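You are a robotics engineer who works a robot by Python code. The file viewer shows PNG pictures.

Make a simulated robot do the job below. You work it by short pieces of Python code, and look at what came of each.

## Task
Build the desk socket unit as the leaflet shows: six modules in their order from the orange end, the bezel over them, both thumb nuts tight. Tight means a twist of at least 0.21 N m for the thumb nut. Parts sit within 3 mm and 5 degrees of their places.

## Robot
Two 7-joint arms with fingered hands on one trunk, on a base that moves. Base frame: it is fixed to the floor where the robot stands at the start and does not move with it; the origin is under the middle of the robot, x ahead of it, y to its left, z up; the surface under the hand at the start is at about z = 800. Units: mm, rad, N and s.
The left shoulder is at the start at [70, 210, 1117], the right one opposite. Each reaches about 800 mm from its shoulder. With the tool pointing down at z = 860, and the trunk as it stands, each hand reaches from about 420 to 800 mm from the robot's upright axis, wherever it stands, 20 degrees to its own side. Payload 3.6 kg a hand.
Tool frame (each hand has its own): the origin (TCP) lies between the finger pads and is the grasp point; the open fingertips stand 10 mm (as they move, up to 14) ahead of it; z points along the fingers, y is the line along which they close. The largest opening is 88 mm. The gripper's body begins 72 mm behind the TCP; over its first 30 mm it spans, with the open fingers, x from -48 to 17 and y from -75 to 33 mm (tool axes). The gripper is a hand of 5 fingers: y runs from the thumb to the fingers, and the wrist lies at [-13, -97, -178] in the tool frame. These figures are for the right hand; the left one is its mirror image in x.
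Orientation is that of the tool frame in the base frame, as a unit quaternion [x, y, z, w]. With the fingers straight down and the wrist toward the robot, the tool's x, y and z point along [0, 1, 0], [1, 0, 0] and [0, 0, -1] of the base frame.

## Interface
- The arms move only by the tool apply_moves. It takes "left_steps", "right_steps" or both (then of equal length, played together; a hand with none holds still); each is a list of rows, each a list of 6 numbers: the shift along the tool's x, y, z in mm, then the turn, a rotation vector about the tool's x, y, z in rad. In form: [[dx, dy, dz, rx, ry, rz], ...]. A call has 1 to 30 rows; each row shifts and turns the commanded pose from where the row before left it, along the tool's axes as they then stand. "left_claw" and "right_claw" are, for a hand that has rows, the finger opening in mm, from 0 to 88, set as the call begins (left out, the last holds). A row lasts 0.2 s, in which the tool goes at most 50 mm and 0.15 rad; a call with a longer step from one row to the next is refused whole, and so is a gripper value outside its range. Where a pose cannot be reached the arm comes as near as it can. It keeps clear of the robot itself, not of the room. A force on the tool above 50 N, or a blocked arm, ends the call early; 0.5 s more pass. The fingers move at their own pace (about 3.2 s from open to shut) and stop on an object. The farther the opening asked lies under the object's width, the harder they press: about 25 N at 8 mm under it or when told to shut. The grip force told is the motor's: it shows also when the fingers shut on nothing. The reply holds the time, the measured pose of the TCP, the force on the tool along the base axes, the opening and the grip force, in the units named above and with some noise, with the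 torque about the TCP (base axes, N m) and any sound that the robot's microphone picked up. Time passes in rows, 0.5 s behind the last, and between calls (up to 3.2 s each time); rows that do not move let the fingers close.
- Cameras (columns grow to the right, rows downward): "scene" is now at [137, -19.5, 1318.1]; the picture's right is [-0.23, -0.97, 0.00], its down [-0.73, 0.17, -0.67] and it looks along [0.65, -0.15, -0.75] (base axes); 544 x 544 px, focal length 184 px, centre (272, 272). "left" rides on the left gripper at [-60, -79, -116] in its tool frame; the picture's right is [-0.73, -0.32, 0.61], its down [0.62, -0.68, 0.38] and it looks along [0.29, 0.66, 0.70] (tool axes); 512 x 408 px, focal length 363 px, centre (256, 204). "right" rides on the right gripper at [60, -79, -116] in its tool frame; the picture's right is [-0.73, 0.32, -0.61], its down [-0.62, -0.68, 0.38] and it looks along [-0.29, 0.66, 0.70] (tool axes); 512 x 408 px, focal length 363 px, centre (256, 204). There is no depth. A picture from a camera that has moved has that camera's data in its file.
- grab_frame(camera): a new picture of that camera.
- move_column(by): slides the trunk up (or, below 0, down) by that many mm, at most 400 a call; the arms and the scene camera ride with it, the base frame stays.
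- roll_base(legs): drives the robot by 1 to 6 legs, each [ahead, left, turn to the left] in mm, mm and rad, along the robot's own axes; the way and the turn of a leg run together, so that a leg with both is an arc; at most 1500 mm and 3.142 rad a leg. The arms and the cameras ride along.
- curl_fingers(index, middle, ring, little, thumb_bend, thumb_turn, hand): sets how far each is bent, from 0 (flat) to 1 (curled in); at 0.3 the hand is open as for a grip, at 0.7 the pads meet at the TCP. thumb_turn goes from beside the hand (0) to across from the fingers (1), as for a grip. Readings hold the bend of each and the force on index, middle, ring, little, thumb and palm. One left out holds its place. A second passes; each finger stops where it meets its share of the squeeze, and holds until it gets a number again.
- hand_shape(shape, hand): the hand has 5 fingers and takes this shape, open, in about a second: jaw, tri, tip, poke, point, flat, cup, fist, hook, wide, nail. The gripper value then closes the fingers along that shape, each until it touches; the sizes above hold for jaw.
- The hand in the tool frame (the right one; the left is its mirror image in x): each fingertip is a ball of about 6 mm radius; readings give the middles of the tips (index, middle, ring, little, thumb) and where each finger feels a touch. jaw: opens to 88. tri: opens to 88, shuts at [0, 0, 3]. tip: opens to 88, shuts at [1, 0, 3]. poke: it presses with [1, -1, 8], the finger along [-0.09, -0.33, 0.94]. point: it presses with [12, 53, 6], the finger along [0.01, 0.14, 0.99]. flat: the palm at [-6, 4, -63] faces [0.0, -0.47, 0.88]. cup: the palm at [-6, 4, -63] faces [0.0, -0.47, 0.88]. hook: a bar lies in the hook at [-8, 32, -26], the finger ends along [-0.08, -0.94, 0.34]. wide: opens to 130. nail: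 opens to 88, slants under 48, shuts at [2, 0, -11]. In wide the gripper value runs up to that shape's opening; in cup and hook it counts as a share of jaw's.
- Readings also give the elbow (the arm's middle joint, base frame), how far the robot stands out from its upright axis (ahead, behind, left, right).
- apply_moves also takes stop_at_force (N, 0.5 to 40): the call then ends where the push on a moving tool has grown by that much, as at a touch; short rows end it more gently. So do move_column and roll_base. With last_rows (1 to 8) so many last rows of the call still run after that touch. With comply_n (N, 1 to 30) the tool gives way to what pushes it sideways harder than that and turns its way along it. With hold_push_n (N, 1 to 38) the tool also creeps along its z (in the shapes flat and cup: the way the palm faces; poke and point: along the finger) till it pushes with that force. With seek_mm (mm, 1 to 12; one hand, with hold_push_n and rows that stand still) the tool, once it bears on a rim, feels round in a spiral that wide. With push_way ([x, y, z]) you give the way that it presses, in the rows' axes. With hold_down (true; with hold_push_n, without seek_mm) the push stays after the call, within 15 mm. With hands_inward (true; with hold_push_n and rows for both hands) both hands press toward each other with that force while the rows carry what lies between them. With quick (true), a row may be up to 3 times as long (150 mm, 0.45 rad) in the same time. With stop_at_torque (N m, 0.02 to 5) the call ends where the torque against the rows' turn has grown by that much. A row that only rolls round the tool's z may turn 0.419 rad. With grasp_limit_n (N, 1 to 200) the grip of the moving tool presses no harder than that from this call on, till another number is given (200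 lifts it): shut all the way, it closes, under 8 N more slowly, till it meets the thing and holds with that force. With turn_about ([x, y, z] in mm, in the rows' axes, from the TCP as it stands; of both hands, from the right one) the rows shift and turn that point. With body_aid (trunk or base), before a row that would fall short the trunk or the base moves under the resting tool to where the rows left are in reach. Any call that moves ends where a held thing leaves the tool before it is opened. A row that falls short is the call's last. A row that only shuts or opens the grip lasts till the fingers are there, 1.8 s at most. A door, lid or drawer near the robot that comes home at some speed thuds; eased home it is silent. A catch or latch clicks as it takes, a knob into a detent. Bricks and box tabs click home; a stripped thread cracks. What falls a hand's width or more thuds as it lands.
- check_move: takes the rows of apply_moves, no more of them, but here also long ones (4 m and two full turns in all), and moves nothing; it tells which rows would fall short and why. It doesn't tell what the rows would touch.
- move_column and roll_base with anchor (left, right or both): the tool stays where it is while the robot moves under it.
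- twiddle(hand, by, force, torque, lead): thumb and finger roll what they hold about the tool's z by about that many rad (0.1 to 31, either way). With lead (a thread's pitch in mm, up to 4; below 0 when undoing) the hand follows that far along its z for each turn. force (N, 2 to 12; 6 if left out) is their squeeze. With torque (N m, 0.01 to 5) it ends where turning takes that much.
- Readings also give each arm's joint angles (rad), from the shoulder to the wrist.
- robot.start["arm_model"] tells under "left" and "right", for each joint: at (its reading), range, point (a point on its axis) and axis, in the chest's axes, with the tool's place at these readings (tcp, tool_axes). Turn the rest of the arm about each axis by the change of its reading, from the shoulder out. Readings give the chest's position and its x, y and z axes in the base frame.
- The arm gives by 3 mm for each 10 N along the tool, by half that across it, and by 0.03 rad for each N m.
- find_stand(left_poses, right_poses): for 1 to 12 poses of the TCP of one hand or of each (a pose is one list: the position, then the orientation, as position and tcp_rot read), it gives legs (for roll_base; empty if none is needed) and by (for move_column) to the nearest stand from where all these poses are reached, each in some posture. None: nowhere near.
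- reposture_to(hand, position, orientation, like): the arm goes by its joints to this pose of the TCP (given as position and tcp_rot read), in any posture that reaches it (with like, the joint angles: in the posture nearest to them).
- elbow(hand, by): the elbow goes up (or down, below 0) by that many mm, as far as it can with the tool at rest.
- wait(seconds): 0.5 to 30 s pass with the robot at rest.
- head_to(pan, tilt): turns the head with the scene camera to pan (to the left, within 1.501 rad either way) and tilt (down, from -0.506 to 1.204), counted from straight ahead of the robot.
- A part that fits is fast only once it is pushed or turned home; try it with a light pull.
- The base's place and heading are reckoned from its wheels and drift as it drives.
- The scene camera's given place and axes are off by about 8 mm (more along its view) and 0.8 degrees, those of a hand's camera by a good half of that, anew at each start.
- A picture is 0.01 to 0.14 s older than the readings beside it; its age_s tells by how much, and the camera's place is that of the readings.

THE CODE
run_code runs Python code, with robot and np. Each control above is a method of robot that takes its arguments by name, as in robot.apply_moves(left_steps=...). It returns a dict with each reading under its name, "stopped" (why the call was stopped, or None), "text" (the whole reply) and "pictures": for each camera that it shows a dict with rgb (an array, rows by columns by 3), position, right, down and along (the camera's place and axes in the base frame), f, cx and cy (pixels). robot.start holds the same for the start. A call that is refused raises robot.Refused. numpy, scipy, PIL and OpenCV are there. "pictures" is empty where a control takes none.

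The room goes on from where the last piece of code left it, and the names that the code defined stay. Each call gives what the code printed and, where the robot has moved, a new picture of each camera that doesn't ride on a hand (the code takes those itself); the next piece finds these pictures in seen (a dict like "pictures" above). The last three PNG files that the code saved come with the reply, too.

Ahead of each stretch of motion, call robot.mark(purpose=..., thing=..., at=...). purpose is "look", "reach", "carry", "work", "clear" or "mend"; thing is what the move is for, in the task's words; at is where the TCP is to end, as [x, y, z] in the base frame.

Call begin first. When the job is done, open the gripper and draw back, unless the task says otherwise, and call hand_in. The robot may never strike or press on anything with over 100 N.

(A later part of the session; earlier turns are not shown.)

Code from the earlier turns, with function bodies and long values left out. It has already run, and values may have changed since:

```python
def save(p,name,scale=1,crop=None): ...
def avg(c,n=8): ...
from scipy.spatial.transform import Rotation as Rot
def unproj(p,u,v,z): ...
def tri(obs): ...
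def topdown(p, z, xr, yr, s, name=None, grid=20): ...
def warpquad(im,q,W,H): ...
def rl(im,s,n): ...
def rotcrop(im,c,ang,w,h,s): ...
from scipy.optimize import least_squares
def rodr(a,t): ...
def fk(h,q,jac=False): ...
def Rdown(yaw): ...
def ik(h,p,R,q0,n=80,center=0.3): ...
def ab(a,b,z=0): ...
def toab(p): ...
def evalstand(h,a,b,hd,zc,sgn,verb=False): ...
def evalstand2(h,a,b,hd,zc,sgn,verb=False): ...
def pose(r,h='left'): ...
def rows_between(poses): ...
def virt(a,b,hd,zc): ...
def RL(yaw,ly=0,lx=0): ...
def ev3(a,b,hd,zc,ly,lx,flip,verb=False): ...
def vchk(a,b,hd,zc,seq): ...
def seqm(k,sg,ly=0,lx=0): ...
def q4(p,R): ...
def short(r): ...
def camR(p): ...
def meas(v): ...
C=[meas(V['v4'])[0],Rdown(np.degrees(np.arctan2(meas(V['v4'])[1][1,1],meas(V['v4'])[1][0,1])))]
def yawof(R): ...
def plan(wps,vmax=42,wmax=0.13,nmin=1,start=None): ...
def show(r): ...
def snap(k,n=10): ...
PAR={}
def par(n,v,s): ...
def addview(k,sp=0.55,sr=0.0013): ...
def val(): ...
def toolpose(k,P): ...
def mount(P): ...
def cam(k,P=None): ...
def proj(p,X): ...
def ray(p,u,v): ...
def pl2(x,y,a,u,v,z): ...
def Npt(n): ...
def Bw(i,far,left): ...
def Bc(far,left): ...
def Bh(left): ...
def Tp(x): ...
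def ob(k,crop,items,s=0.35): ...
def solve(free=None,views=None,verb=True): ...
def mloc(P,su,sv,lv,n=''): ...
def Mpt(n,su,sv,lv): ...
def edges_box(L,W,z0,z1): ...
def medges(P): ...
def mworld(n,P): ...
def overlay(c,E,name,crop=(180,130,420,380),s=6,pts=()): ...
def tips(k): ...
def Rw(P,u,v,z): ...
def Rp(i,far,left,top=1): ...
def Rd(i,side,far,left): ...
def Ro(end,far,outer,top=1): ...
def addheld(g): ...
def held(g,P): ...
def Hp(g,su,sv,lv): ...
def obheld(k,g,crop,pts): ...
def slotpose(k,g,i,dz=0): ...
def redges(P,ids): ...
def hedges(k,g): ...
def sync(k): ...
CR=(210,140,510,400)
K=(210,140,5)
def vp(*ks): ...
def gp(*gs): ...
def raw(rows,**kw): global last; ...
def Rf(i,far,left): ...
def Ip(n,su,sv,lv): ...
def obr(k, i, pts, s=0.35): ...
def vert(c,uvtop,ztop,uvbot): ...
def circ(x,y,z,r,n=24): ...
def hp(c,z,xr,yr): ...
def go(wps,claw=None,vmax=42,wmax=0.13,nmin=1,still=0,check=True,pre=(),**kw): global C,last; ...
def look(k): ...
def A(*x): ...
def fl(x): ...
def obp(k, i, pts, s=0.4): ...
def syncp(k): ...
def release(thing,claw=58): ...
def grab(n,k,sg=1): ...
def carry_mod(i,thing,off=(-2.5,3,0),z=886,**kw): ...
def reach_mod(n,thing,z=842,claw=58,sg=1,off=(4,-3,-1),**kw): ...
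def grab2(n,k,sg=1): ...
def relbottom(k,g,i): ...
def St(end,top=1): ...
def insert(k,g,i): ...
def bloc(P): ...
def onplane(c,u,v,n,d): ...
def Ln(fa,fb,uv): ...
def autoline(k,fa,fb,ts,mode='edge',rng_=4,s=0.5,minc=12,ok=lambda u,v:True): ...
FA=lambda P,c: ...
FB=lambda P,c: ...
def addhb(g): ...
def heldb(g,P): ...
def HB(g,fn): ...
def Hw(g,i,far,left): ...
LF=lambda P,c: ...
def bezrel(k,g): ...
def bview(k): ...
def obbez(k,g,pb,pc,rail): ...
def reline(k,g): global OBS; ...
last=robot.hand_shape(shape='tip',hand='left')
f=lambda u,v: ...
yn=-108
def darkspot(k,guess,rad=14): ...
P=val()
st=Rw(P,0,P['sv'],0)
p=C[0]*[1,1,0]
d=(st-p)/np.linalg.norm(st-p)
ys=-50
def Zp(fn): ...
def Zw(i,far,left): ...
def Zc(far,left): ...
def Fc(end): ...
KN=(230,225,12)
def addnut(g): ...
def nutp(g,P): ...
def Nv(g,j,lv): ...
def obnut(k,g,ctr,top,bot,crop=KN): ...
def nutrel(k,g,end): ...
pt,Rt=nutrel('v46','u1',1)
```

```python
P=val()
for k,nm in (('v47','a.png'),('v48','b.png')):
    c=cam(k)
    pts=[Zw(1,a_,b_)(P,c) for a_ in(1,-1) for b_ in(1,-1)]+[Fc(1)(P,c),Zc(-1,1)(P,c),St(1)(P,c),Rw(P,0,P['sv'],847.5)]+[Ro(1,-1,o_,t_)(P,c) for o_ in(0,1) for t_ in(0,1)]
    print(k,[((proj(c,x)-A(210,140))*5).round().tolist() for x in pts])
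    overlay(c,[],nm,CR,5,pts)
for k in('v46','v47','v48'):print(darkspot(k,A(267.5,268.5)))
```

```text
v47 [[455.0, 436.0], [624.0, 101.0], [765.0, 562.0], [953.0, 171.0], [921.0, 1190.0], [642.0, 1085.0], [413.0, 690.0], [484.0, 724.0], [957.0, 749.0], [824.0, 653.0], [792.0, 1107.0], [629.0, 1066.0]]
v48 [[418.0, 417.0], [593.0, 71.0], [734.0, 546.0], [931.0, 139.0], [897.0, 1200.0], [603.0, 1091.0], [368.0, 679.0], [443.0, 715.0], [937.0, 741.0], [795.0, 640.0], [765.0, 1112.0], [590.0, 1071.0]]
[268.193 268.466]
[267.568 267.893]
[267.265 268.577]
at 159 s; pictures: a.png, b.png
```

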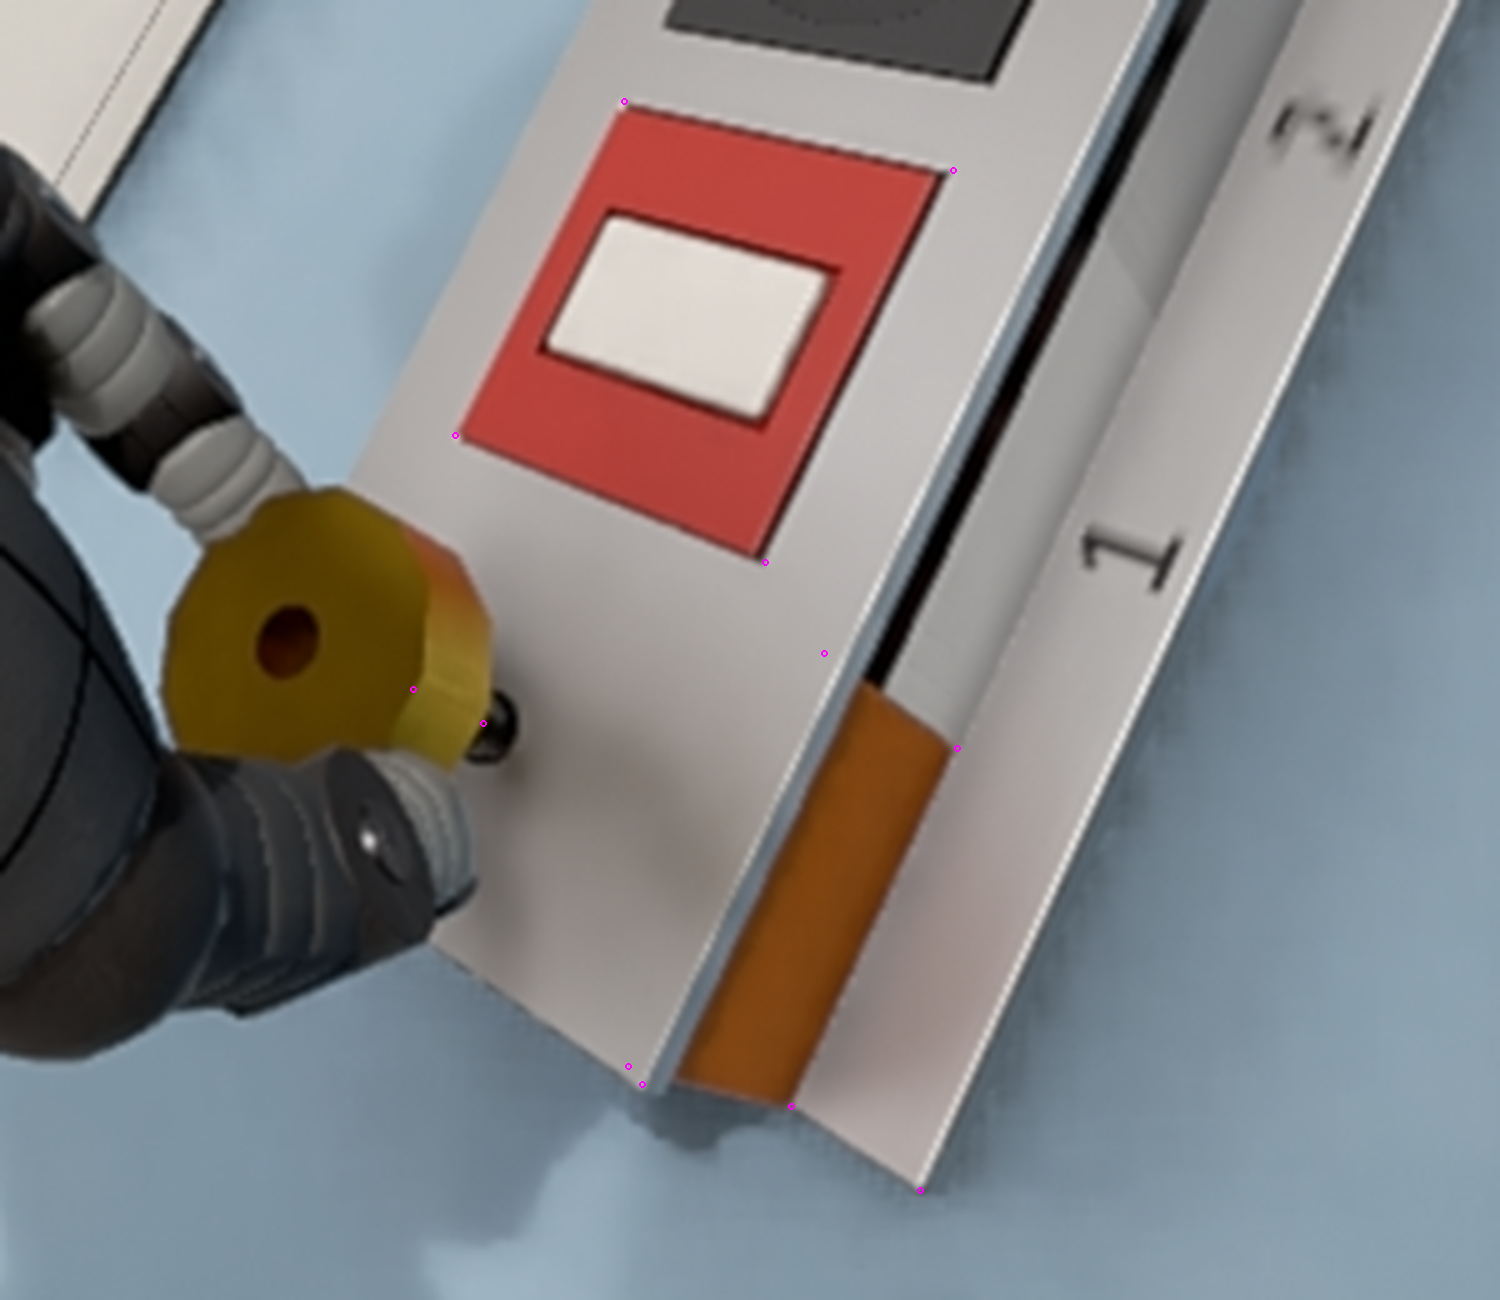

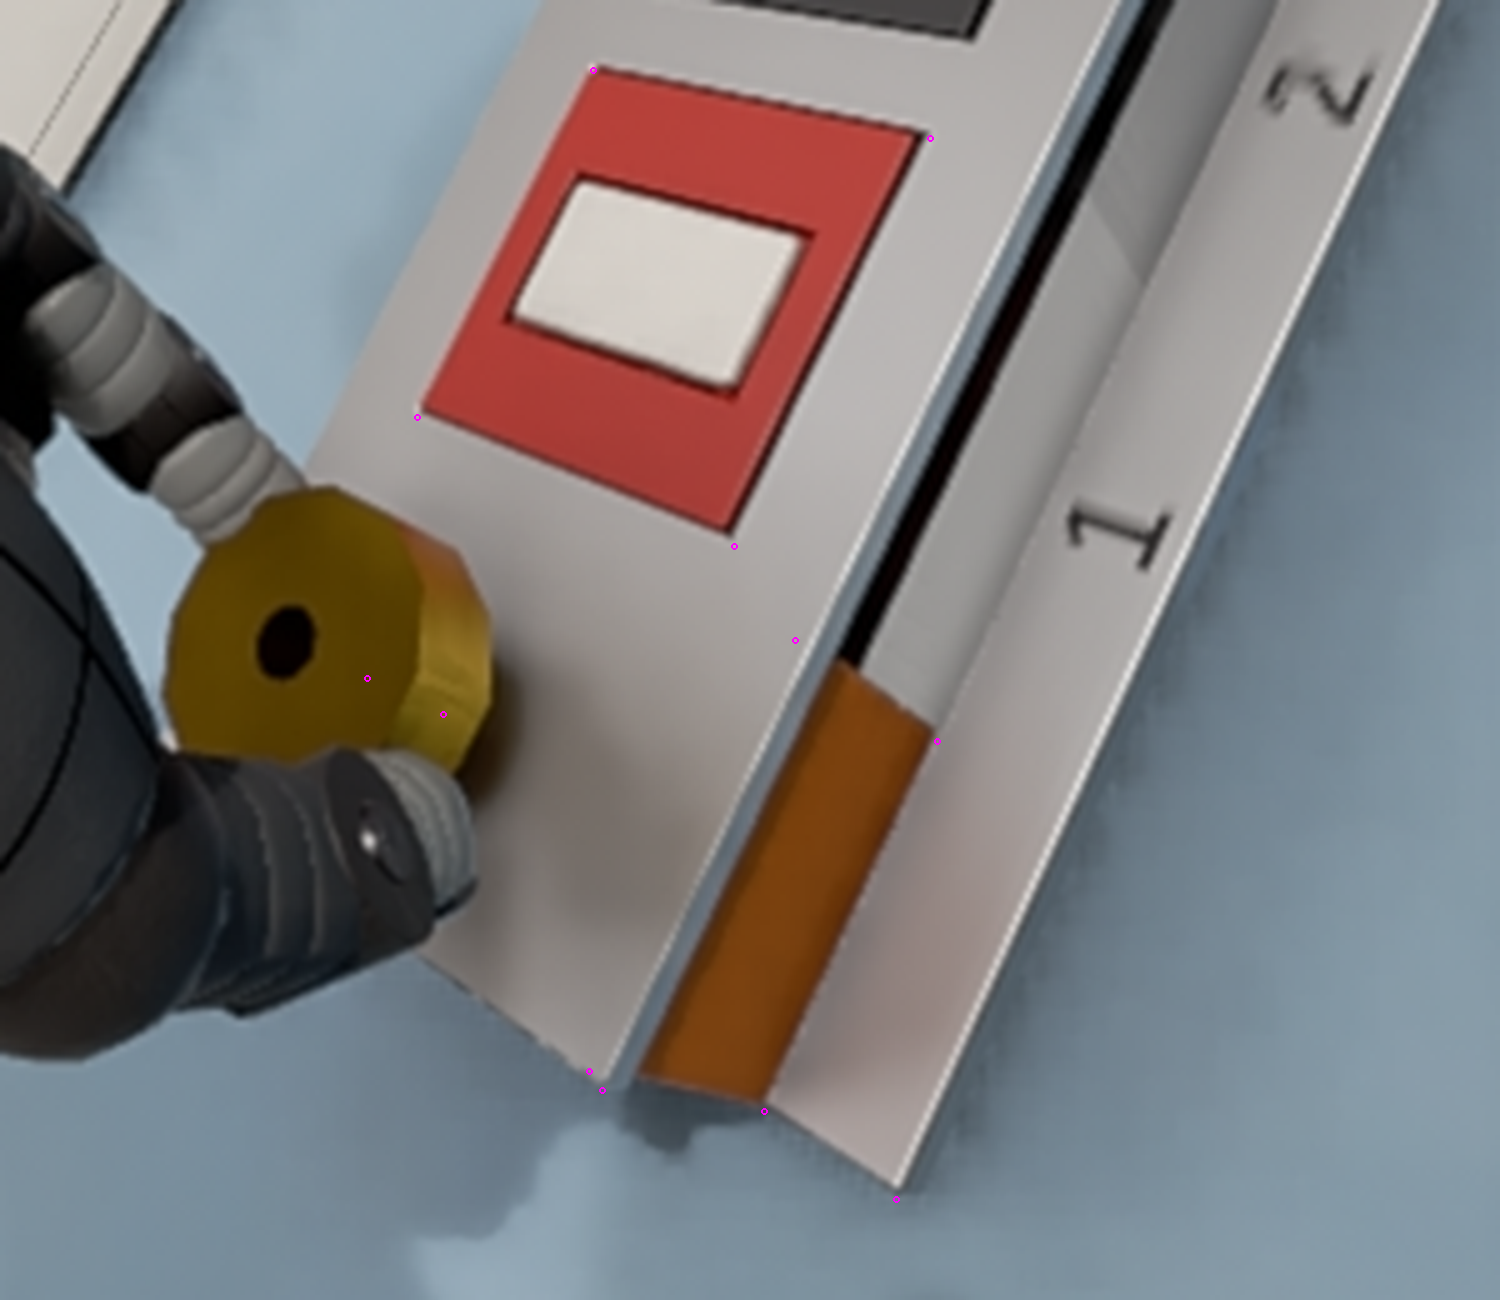

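```python
ob('v47',K,[(Zw(1,1,1),459,437),(Zw(1,1,-1),624,104),(Zw(1,-1,1),763,562),(Zw(1,-1,-1),951,171),(Fc(1),921,1190),(Zc(-1,1),645,1088),(Ro(1,-1,0,0),955,749),(Ro(1,-1,1,0),790,1107)],0.4)
ob('v48',K,[(Zw(1,1,1),420,409),(Zw(1,1,-1),593,66),(Zw(1,-1,1),732,537),(Zw(1,-1,-1),928,131),(Fc(1),901,1190),(Zc(-1,1),604,1085),(Ro(1,-1,0,0),935,728),(Ro(1,-1,1,0),764,1103)],0.4)
for k in('v47','v48'):print(autoline(k,FA,FB,np.linspace(0,1,25)))
solve(vp('v47','v48'),['v47','v48'],verb=2)
for k in('v47','v48'):print(cam(k)['tp']);nutrel(k,'u1',1)
overlay(cam('v48'),[],'a.png',(230,225,350,335),12,[])
```

```text
9
9
rms 0.76 outl []
v47p0=-0.06±0.12 v47p1=-0.06±0.10 v47p2=0.18±0.25 v47r0=0.0001±0.0012 v47r1=-0.0000±0.0012 v47r2=-0.0001±0.0009 v48p0=0.02±0.12 v48p1=0.66±0.10 v48p2=-0.17±0.23 v48r0=0.0007±0.0012 v48r1=-0.0006±0.0012 v48r2=-0.0001±0.0009
[ 579.588 -186.876  878.005]
nut in hand [-0.292 -1.046 -1.471] top-stud [-0.418  0.828 19.347] bottom-stud [-0.392  0.837  5.347] tilt deg [0.107 0.038]
[ 580.413 -187.252  869.474]
nut in hand [-0.292 -1.046 -1.471] top-stud [ 0.406  0.449 10.817] bottom-stud [ 0.434  0.48  -3.183] tilt deg [0.116 0.125]
at 159 s; pictures: a.png
```

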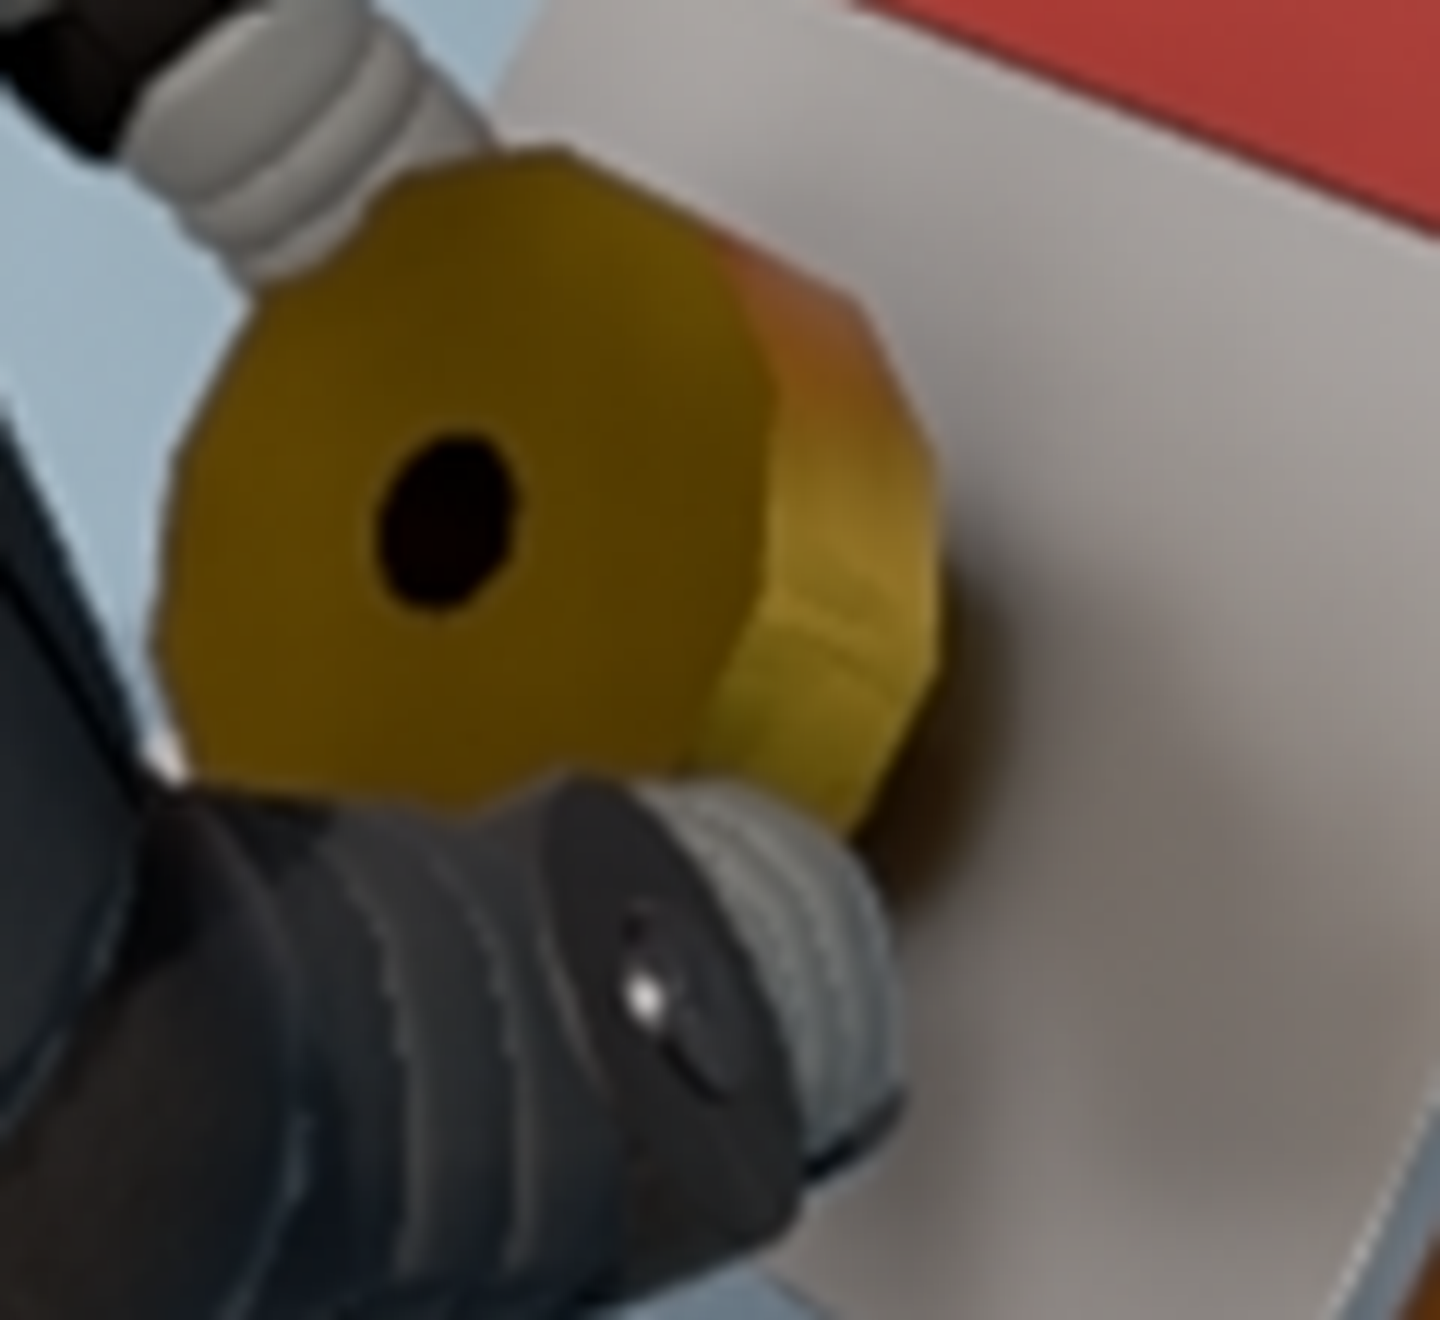

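```python
sync('v48')
pt,Rt=nutrel('v48','u1',1)
go([(A(pt[0],pt[1],864.0),Rt)],vmax=1.0,stop_at_force=2.5)
look('v49')
print(last['text'][:900])
P=val();c=cam('v49')
def refpts(k,end=1):
    P=val();c=cam(k);i=1 if end==1 else 6
    pts=[Zw(i,a_,b_)(P,c) for a_ in(1,-1) for b_ in(1,-1)]+[Fc(end)(P,c),Zc(-1,end)(P,c),St(end)(P,c),Rw(P,0,end*P['sv'],847.5)]+[Ro(end,-1,o_,0)(P,c) for o_ in(0,1)]
    print(k,[((proj(c,x)-A(210,140))*5).round().tolist() for x in pts]);return pts
overlay(c,[],'a.png',CR,5,refpts('v49'));print(darkspot('v49',A(267.5,268.5)))
```

```text
nut in hand [-0.292 -1.046 -1.471] top-stud [ 0.406  0.449 10.817] bottom-stud [ 0.434  0.48  -3.183] tilt deg [0.116 0.125]
8 rows t 161.8 stop stopped in row 8 (left hand): the force on the tool changed by as much as was asked; the commanded pose now lies on the row's line, as far along as the tool got p [ 579.4 -188.   863.7] yaw -49.87 z [-0.018 -0.009 -1.   ] dev [-0.604 -0.296 -0.3  ] F [-0.1, 0.1, -1.2] T [-0.03, 0.01, -0.02] gap 21.0 grip 9.7 ff [9.2, 0.1, 0.0, 0.1, 9.5, 0.0]
    {'left_touch': [[0.6, 13.2, 3.9], None, None, None, [0.1, -13.5, 2.7]], "left joints allow a turn about the tool's z of": [0.524, -0.698], 'stopped in row 8 (left hand)': "the force on the tool changed by as much as was asked; the commanded pose now lies on the row's line, as far along as the tool got"}
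v49 meas-C [-0.444 -0.154  0.143] [2.856 7.674 0.611]
t: 161.8
left_position: [579.4, -188.0, 863.7]
left_tcp_rot: [0.939, 0.343, -0.01, 0.001]
left_wrist_force: [-0.1, 0.1, -1.2]
left_wrist_torque: [-0.03, 0.01, -0.02]
left_finger_gap: 21.0
left_grip_force: 9.7
left_shape: tip
left_bend: [0.6, 1.0, 1.0, 1.0, 0.6, 1.0]
left_finger forces: [9.2, 0.1, 0.0, 0.1, 9.5, 0.0]
left_fingertips: [[0.4, 15.9, 2.3], [7.1, -2.6, -49.3], [20.4, -4.2, -55.8], [31.3, -3.5, -60.3], [0.1, -17.5, 2.0]]
left_touch: [[0.6, 13.2, 3.9], -, -, -, [0.1, -13.5, 2.7]]
left_joint angles: [1.005, 1.011, -1.545, 1.974, 0.585, -0.808, 0.946]
left_elbow: [493.5, 173.2, 1139.5]
right_position: [439.1, -544.5, 1251.6]
right_tcp_rot: [0.863, 0.504, 0.0, -0.001]
right_wrist_force: [0.1, -0.6, 0.9]
right_wrist_torque: [0.0, -0.01, 0.01]
right_finger_gap: 87.9
right_grip_force: 0.0
right_shape: jaw
right_bend: [0.3, 0.3, 0.3, 0.3, 0.3, 0.97]
right_finger forces: [0.0, 0.0, 0.0,
v49 [[379.0, 396.0], [560.0, 44.0], [698.0, 526.0], [900.0, 111.0], [861.0, 1191.0], [560.0, 1080.0], [324.0, 661.0], [402.0, 698.0], [905.0, 726.0], [729.0, 1102.0]]
[267.205 268.172]
at 162 s; pictures: scene, a.png
```

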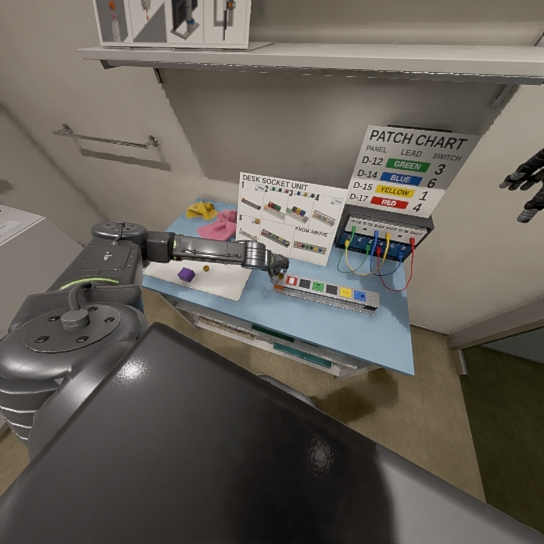

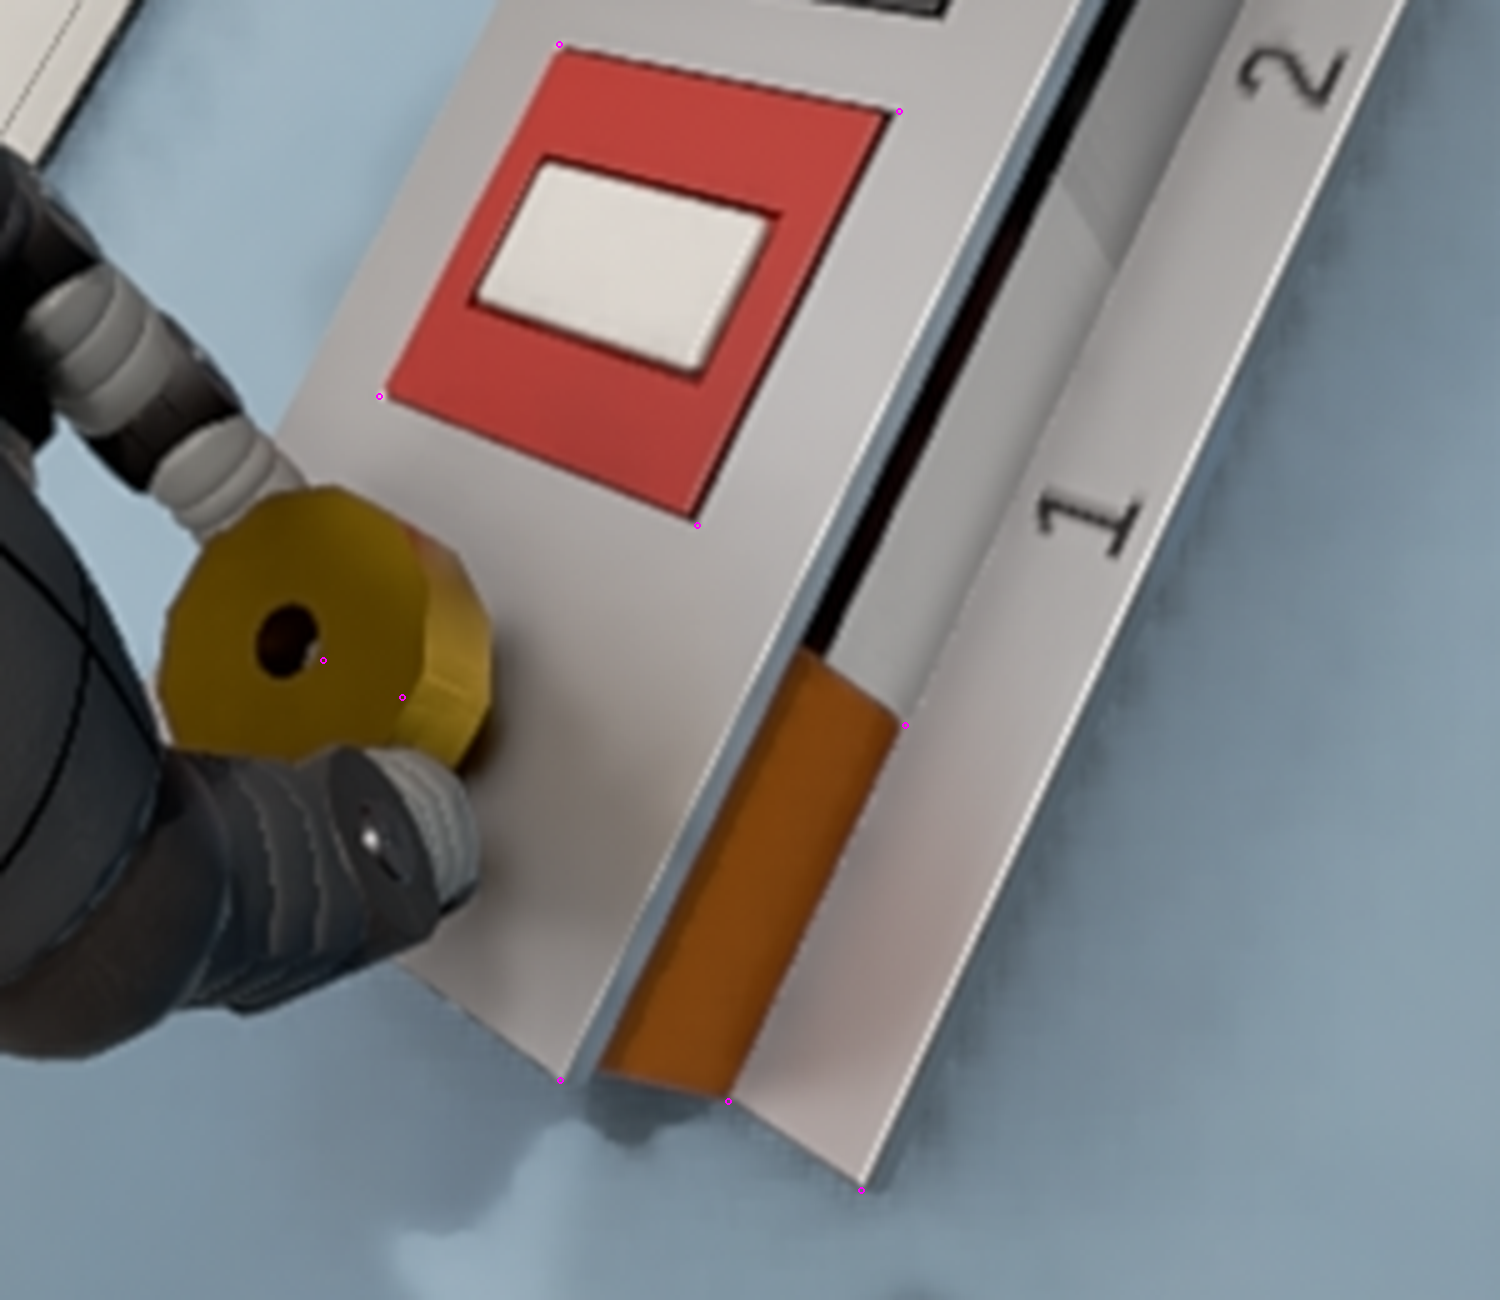

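```python
robot.mark(purpose='work',thing='thumb nut',at=[579.8,-187.8,860.0])
last=robot.twiddle(hand='left',by=6.28,lead=1.25,torque=0.3)
print(last['text'])
look('v50')
overlay(cam('v50'),[],'a.png',CR,5,refpts('v50'));print(cam('v49')['tp'],cam('v50')['tp'])
```

```text
t: 184.2
left_position: [578.0, -187.6, 863.6]
left_tcp_rot: [0.939, 0.343, -0.01, 0.001]
left_wrist_force: [0.9, -0.3, 0.3]
left_wrist_torque: [-0.02, -0.01, 0.02]
left_finger_gap: 30.0
left_grip_force: 0.1
left_shape: tip
left_bend: [0.56, 0.95, 0.97, 0.99, 0.56, 1.0]
left_finger forces: [0.1, 0.0, 0.1, 0.0, 0.0, 0.0]
left_fingertips: [[-1.8, 22.1, 3.8], [6.8, -2.9, -43.0], [20.6, -6.1, -49.0], [32.6, -4.6, -54.4], [1.1, -21.6, 3.9]]
left_joint angles: [1.002, 1.011, -1.546, 1.97, 0.583, -0.806, 0.948]
left_elbow: [494.2, 172.2, 1137.9]
right_position: [439.0, -544.7, 1251.7]
right_tcp_rot: [0.863, 0.504, 0.001, -0.002]
right_wrist_force: [0.1, -0.2, 0.0]
right_wrist_torque: [0.02, -0.02, 0.02]
right_finger_gap: 87.9
right_grip_force: 0.1
right_shape: jaw
right_bend: [0.3, 0.3, 0.3, 0.3, 0.3, 0.97]
right_finger forces: [0.0, 0.0, 0.1, 0.0, 0.0, 0.1]
right_fingertips: [[4.9, 48.9, 1.8], [-8.7, 50.2, 3.0], [-22.9, 50.3, 0.3], [-37.1, 47.8, -16.0], [-0.6, -49.7, 0.9]]
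right_joint angles: [2.154, 0.881, -1.696, 1.831, -1.655, 1.414, -2.182]
right_elbow: [83.9, -609.2, 1356.7]
trunk travel left (down, up): [-775.0, 165.0]
robot x, y, heading: [69.9, -113.9, -0.509]
stands out: [597.0, 267.0, 520.0, 497.0]
chest position: [73.2, -114.5, 1238.6]
chest axes: [[0.8716, -0.4903, -0.0026], [0.4903, 0.8716, -0.0001], [0.0023, -0.0012, 1.0]]
head pan, tilt: [0.45, 0.948]
fingers rolled: 6.248
strokes: 11
v50 meas-C [-1.088  0.541 -0.942] [3.01  8.37  0.325]
v50 [[369.0, 386.0], [550.0, 34.0], [686.0, 513.0], [889.0, 99.0], [850.0, 1179.0], [548.0, 1067.0], [312.0, 649.0], [392.0, 686.0], [895.0, 715.0], [718.0, 1091.0]]
[ 579.56  -187.858  864.143] [ 578.916 -187.163  863.058]
at 184 s; pictures: scene, a.png
```

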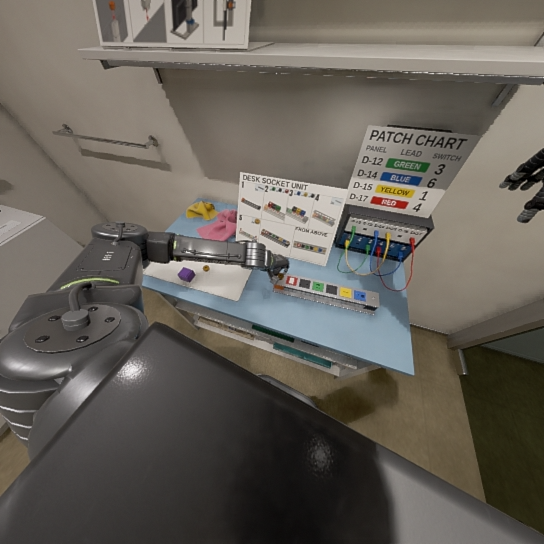

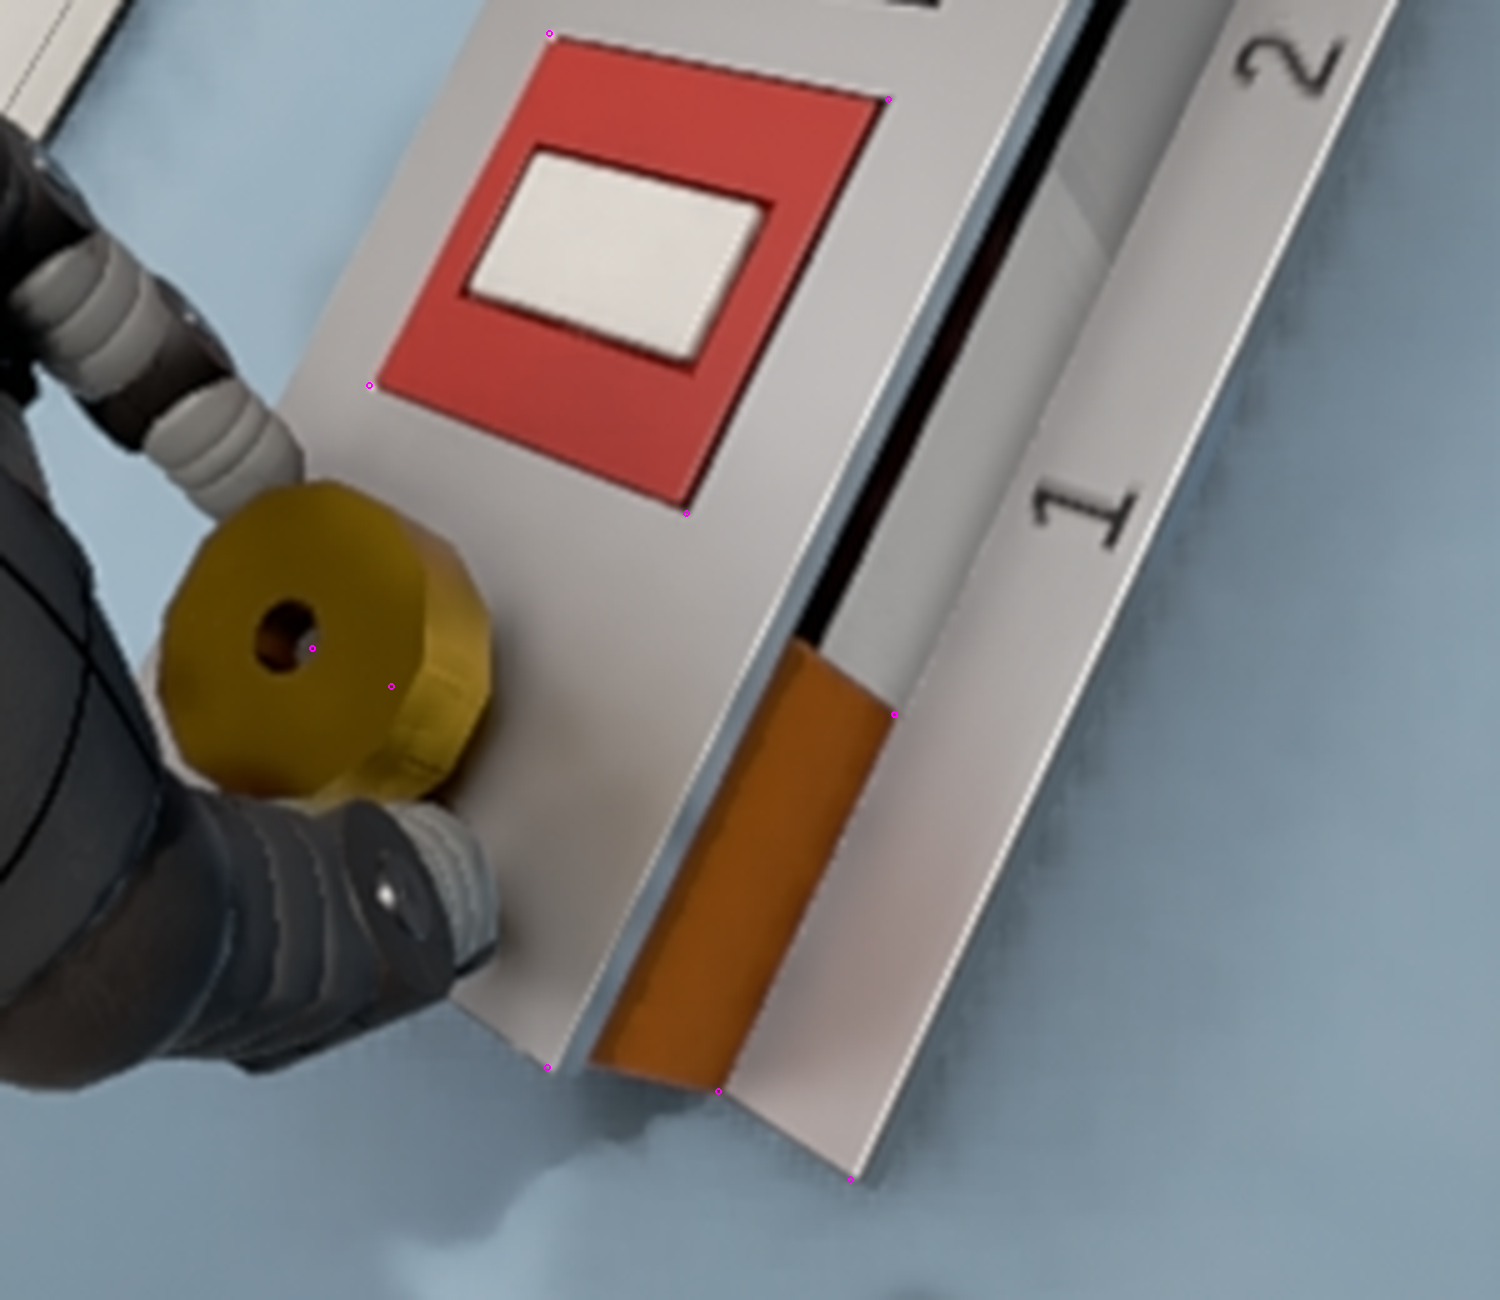

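```python
def ob8(k,L,end=1,i=1):
    F=[Zw(i,1,1),Zw(i,1,-1),Zw(i,-1,1),Zw(i,-1,-1),Fc(end),Zc(-1,end),Ro(end,-1,0,0),Ro(end,-1,1,0)]
    ob(k,K,[(f_,*p) for f_,p in zip(F,L) if p is not None],0.4);autoline(k,FA,FB,np.linspace(0,1,25));solve(vp(k),[k],verb=2)
def nuttop(k,uv,end):
    P=val();c=cam(k);s=Rw(P,0,end*P['sv'],0)
    so=least_squares(lambda z:proj(c,A(s[0],s[1],z[0]))-uv,[862.]);print(k,'nut top z',so.x,'res px',so.fun,'tcp',c['tp'],'stud in tool',c['tR'].T@(A(s[0],s[1],so.x[0])-c['tp']));return so.x[0]
ob8('v49',[(385,389),(560,47),(696,521),(895,113),(864,1187),(563,1081),(906,722),(729,1098)])
ob8('v50',[(377,381),(552,36),(688,512),(889,100),(858,1177),(554,1072),(897,711),(722,1091)])
nuttop('v49',A(210+287/5,140+641/5),1);nuttop('v50',A(210+286.5/5,140+636/5),1)
overlay(cam('v49'),[],'a.png',(230,225,350,335),10,[]);overlay(cam('v50'),[],'b.png',(230,225,350,335),10,[])
```

```text
rms 1.01 outl [('v49', '(385, 389)', [-0.8, 1.2])]
v49p0=-0.10±0.12 v49p1=0.25±0.10 v49p2=0.38±0.25 v49r0=0.0003±0.0012 v49r1=-0.0005±0.0012 v49r2=-0.0003±0.0009
rms 1.06 outl []
v50p0=0.40±0.12 v50p1=0.05±0.10 v50p2=0.15±0.24 v50r0=0.0005±0.0012 v50r1=-0.0008±0.0013 v50r2=0.0001±0.0009
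v49 nut top z [865.914] res px [ 0.043 -0.091] tcp [ 579.46  -187.61   864.524] stud in tool [ 0.061 -0.634 -1.389]
v50 nut top z [864.59] res px [ 0.13  -0.273] tcp [ 579.318 -187.116  863.203] stud in tool [-0.148 -0.165 -1.383]
at 184 s; pictures: a.png, b.png
```

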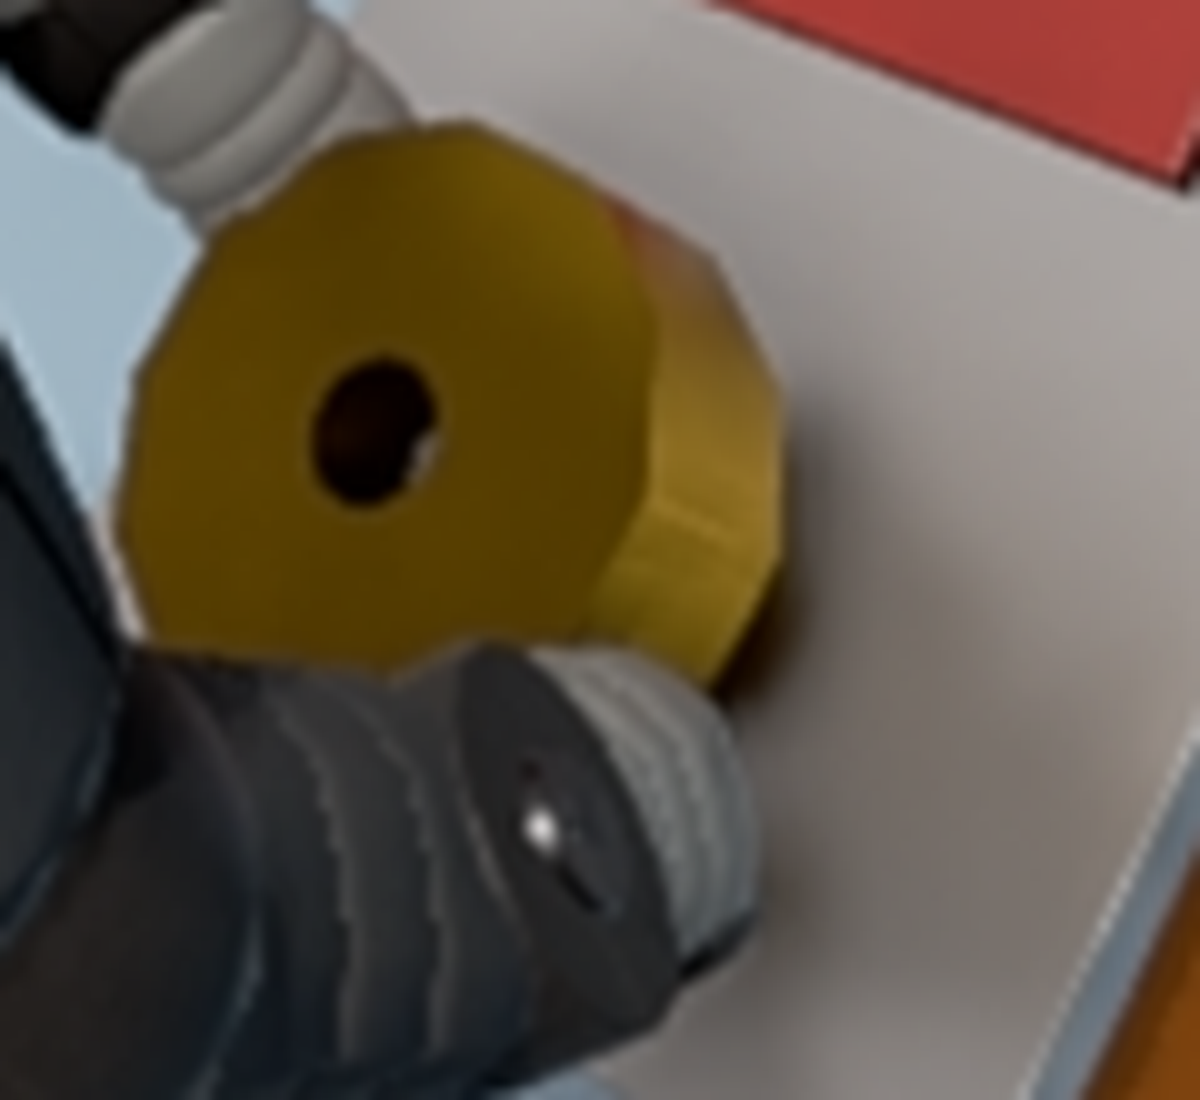

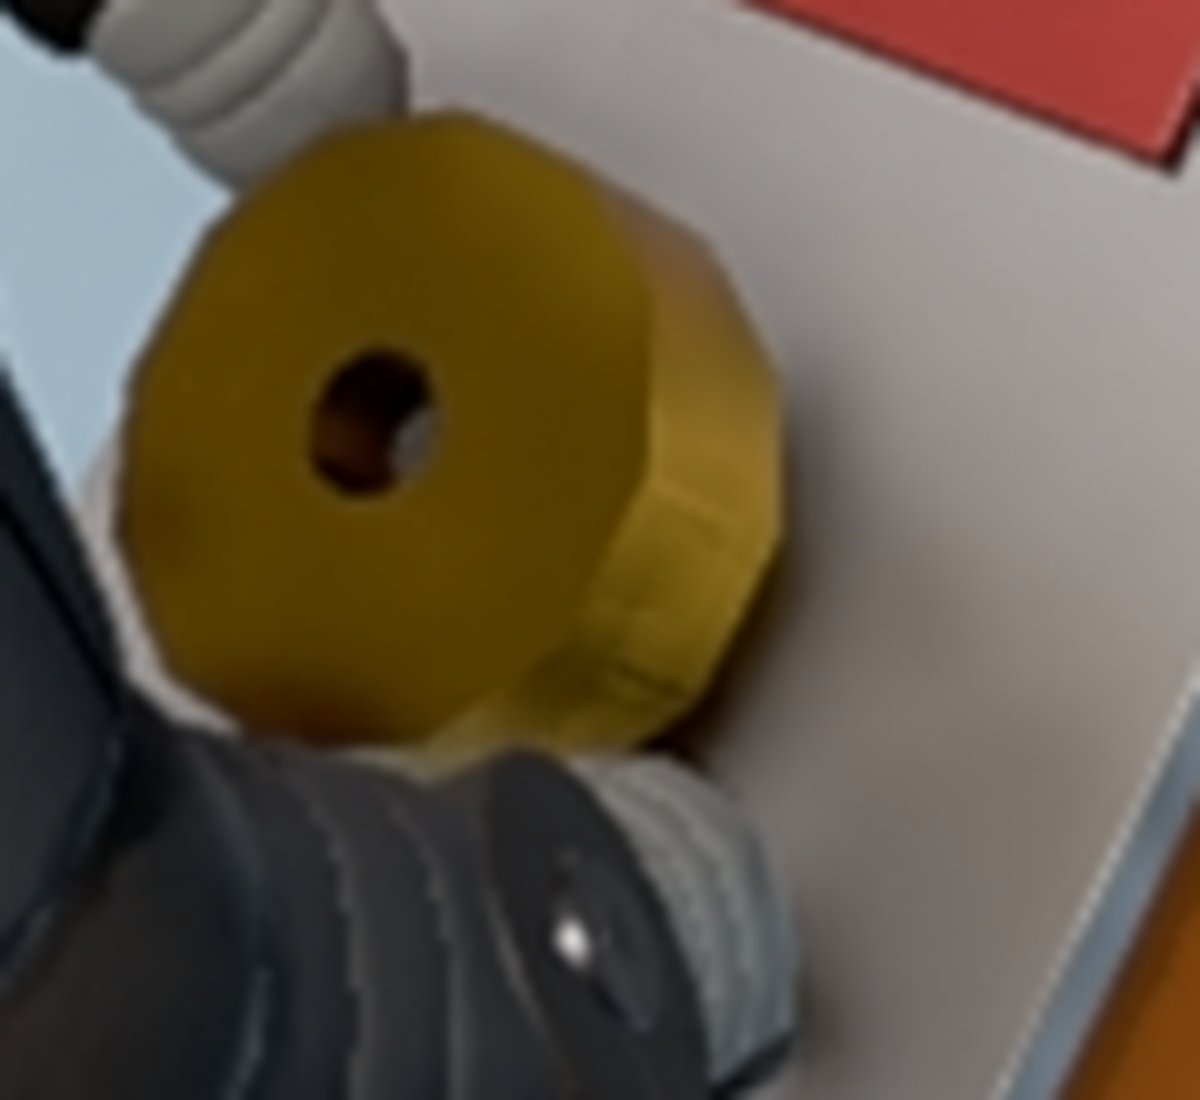

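```python
def tw(**kw):
    global last
    last=robot.twiddle(hand='left',**kw)
    print('\n'.join(l for l in last['text'].split('\n') if not l.startswith(('right_','chest','head','stands','trunk','robot x'))))
tw(by=20,lead=1.3,torque=0.3)
look('v51')
overlay(cam('v51'),[],'a.png',CR,5,refpts('v51'));print(cam('v51')['tp'])
```

```text
t: 271.0
left_position: [580.7, -187.5, 863.2]
left_tcp_rot: [0.964, 0.264, -0.015, 0.004]
left_wrist_force: [0.0, -0.3, 0.0]
left_mean force: [0.39, -0.19, 0.08]
left_wrist_torque: [0.0, 0.01, -0.03]
left_finger_gap: 32.8
left_grip_force: 0.1
left_shape: tip
left_bend: [0.54, 0.93, 0.95, 0.97, 0.55, 1.0]
left_finger forces: [0.1, 0.1, 0.1, 0.0, 0.0, 0.0]
left_fingertips: [[0.4, 23.0, 4.4], [7.3, -3.5, -39.6], [21.0, -5.9, -46.7], [30.8, -5.6, -52.5], [0.4, -22.5, 2.5]]
left_joint angles: [0.859, 1.018, -1.349, 1.927, 0.766, -0.747, 0.581]
left_elbow: [484.9, 179.7, 1123.5]
fingers rolled: 18.448
strokes: 31
v51 meas-C [ 0.543  0.267 -0.992] [  -5.314   14.402 -163.122]
v51 [[340.0, 407.0], [471.0, 54.0], [677.0, 472.0], [810.0, 61.0], [925.0, 1137.0], [623.0, 1035.0], [328.0, 651.0], [406.0, 690.0], [893.0, 672.0], [778.0, 1074.0]]
[ 580.547 -187.437  863.008]
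at 271 s; pictures: scene, a.png
```

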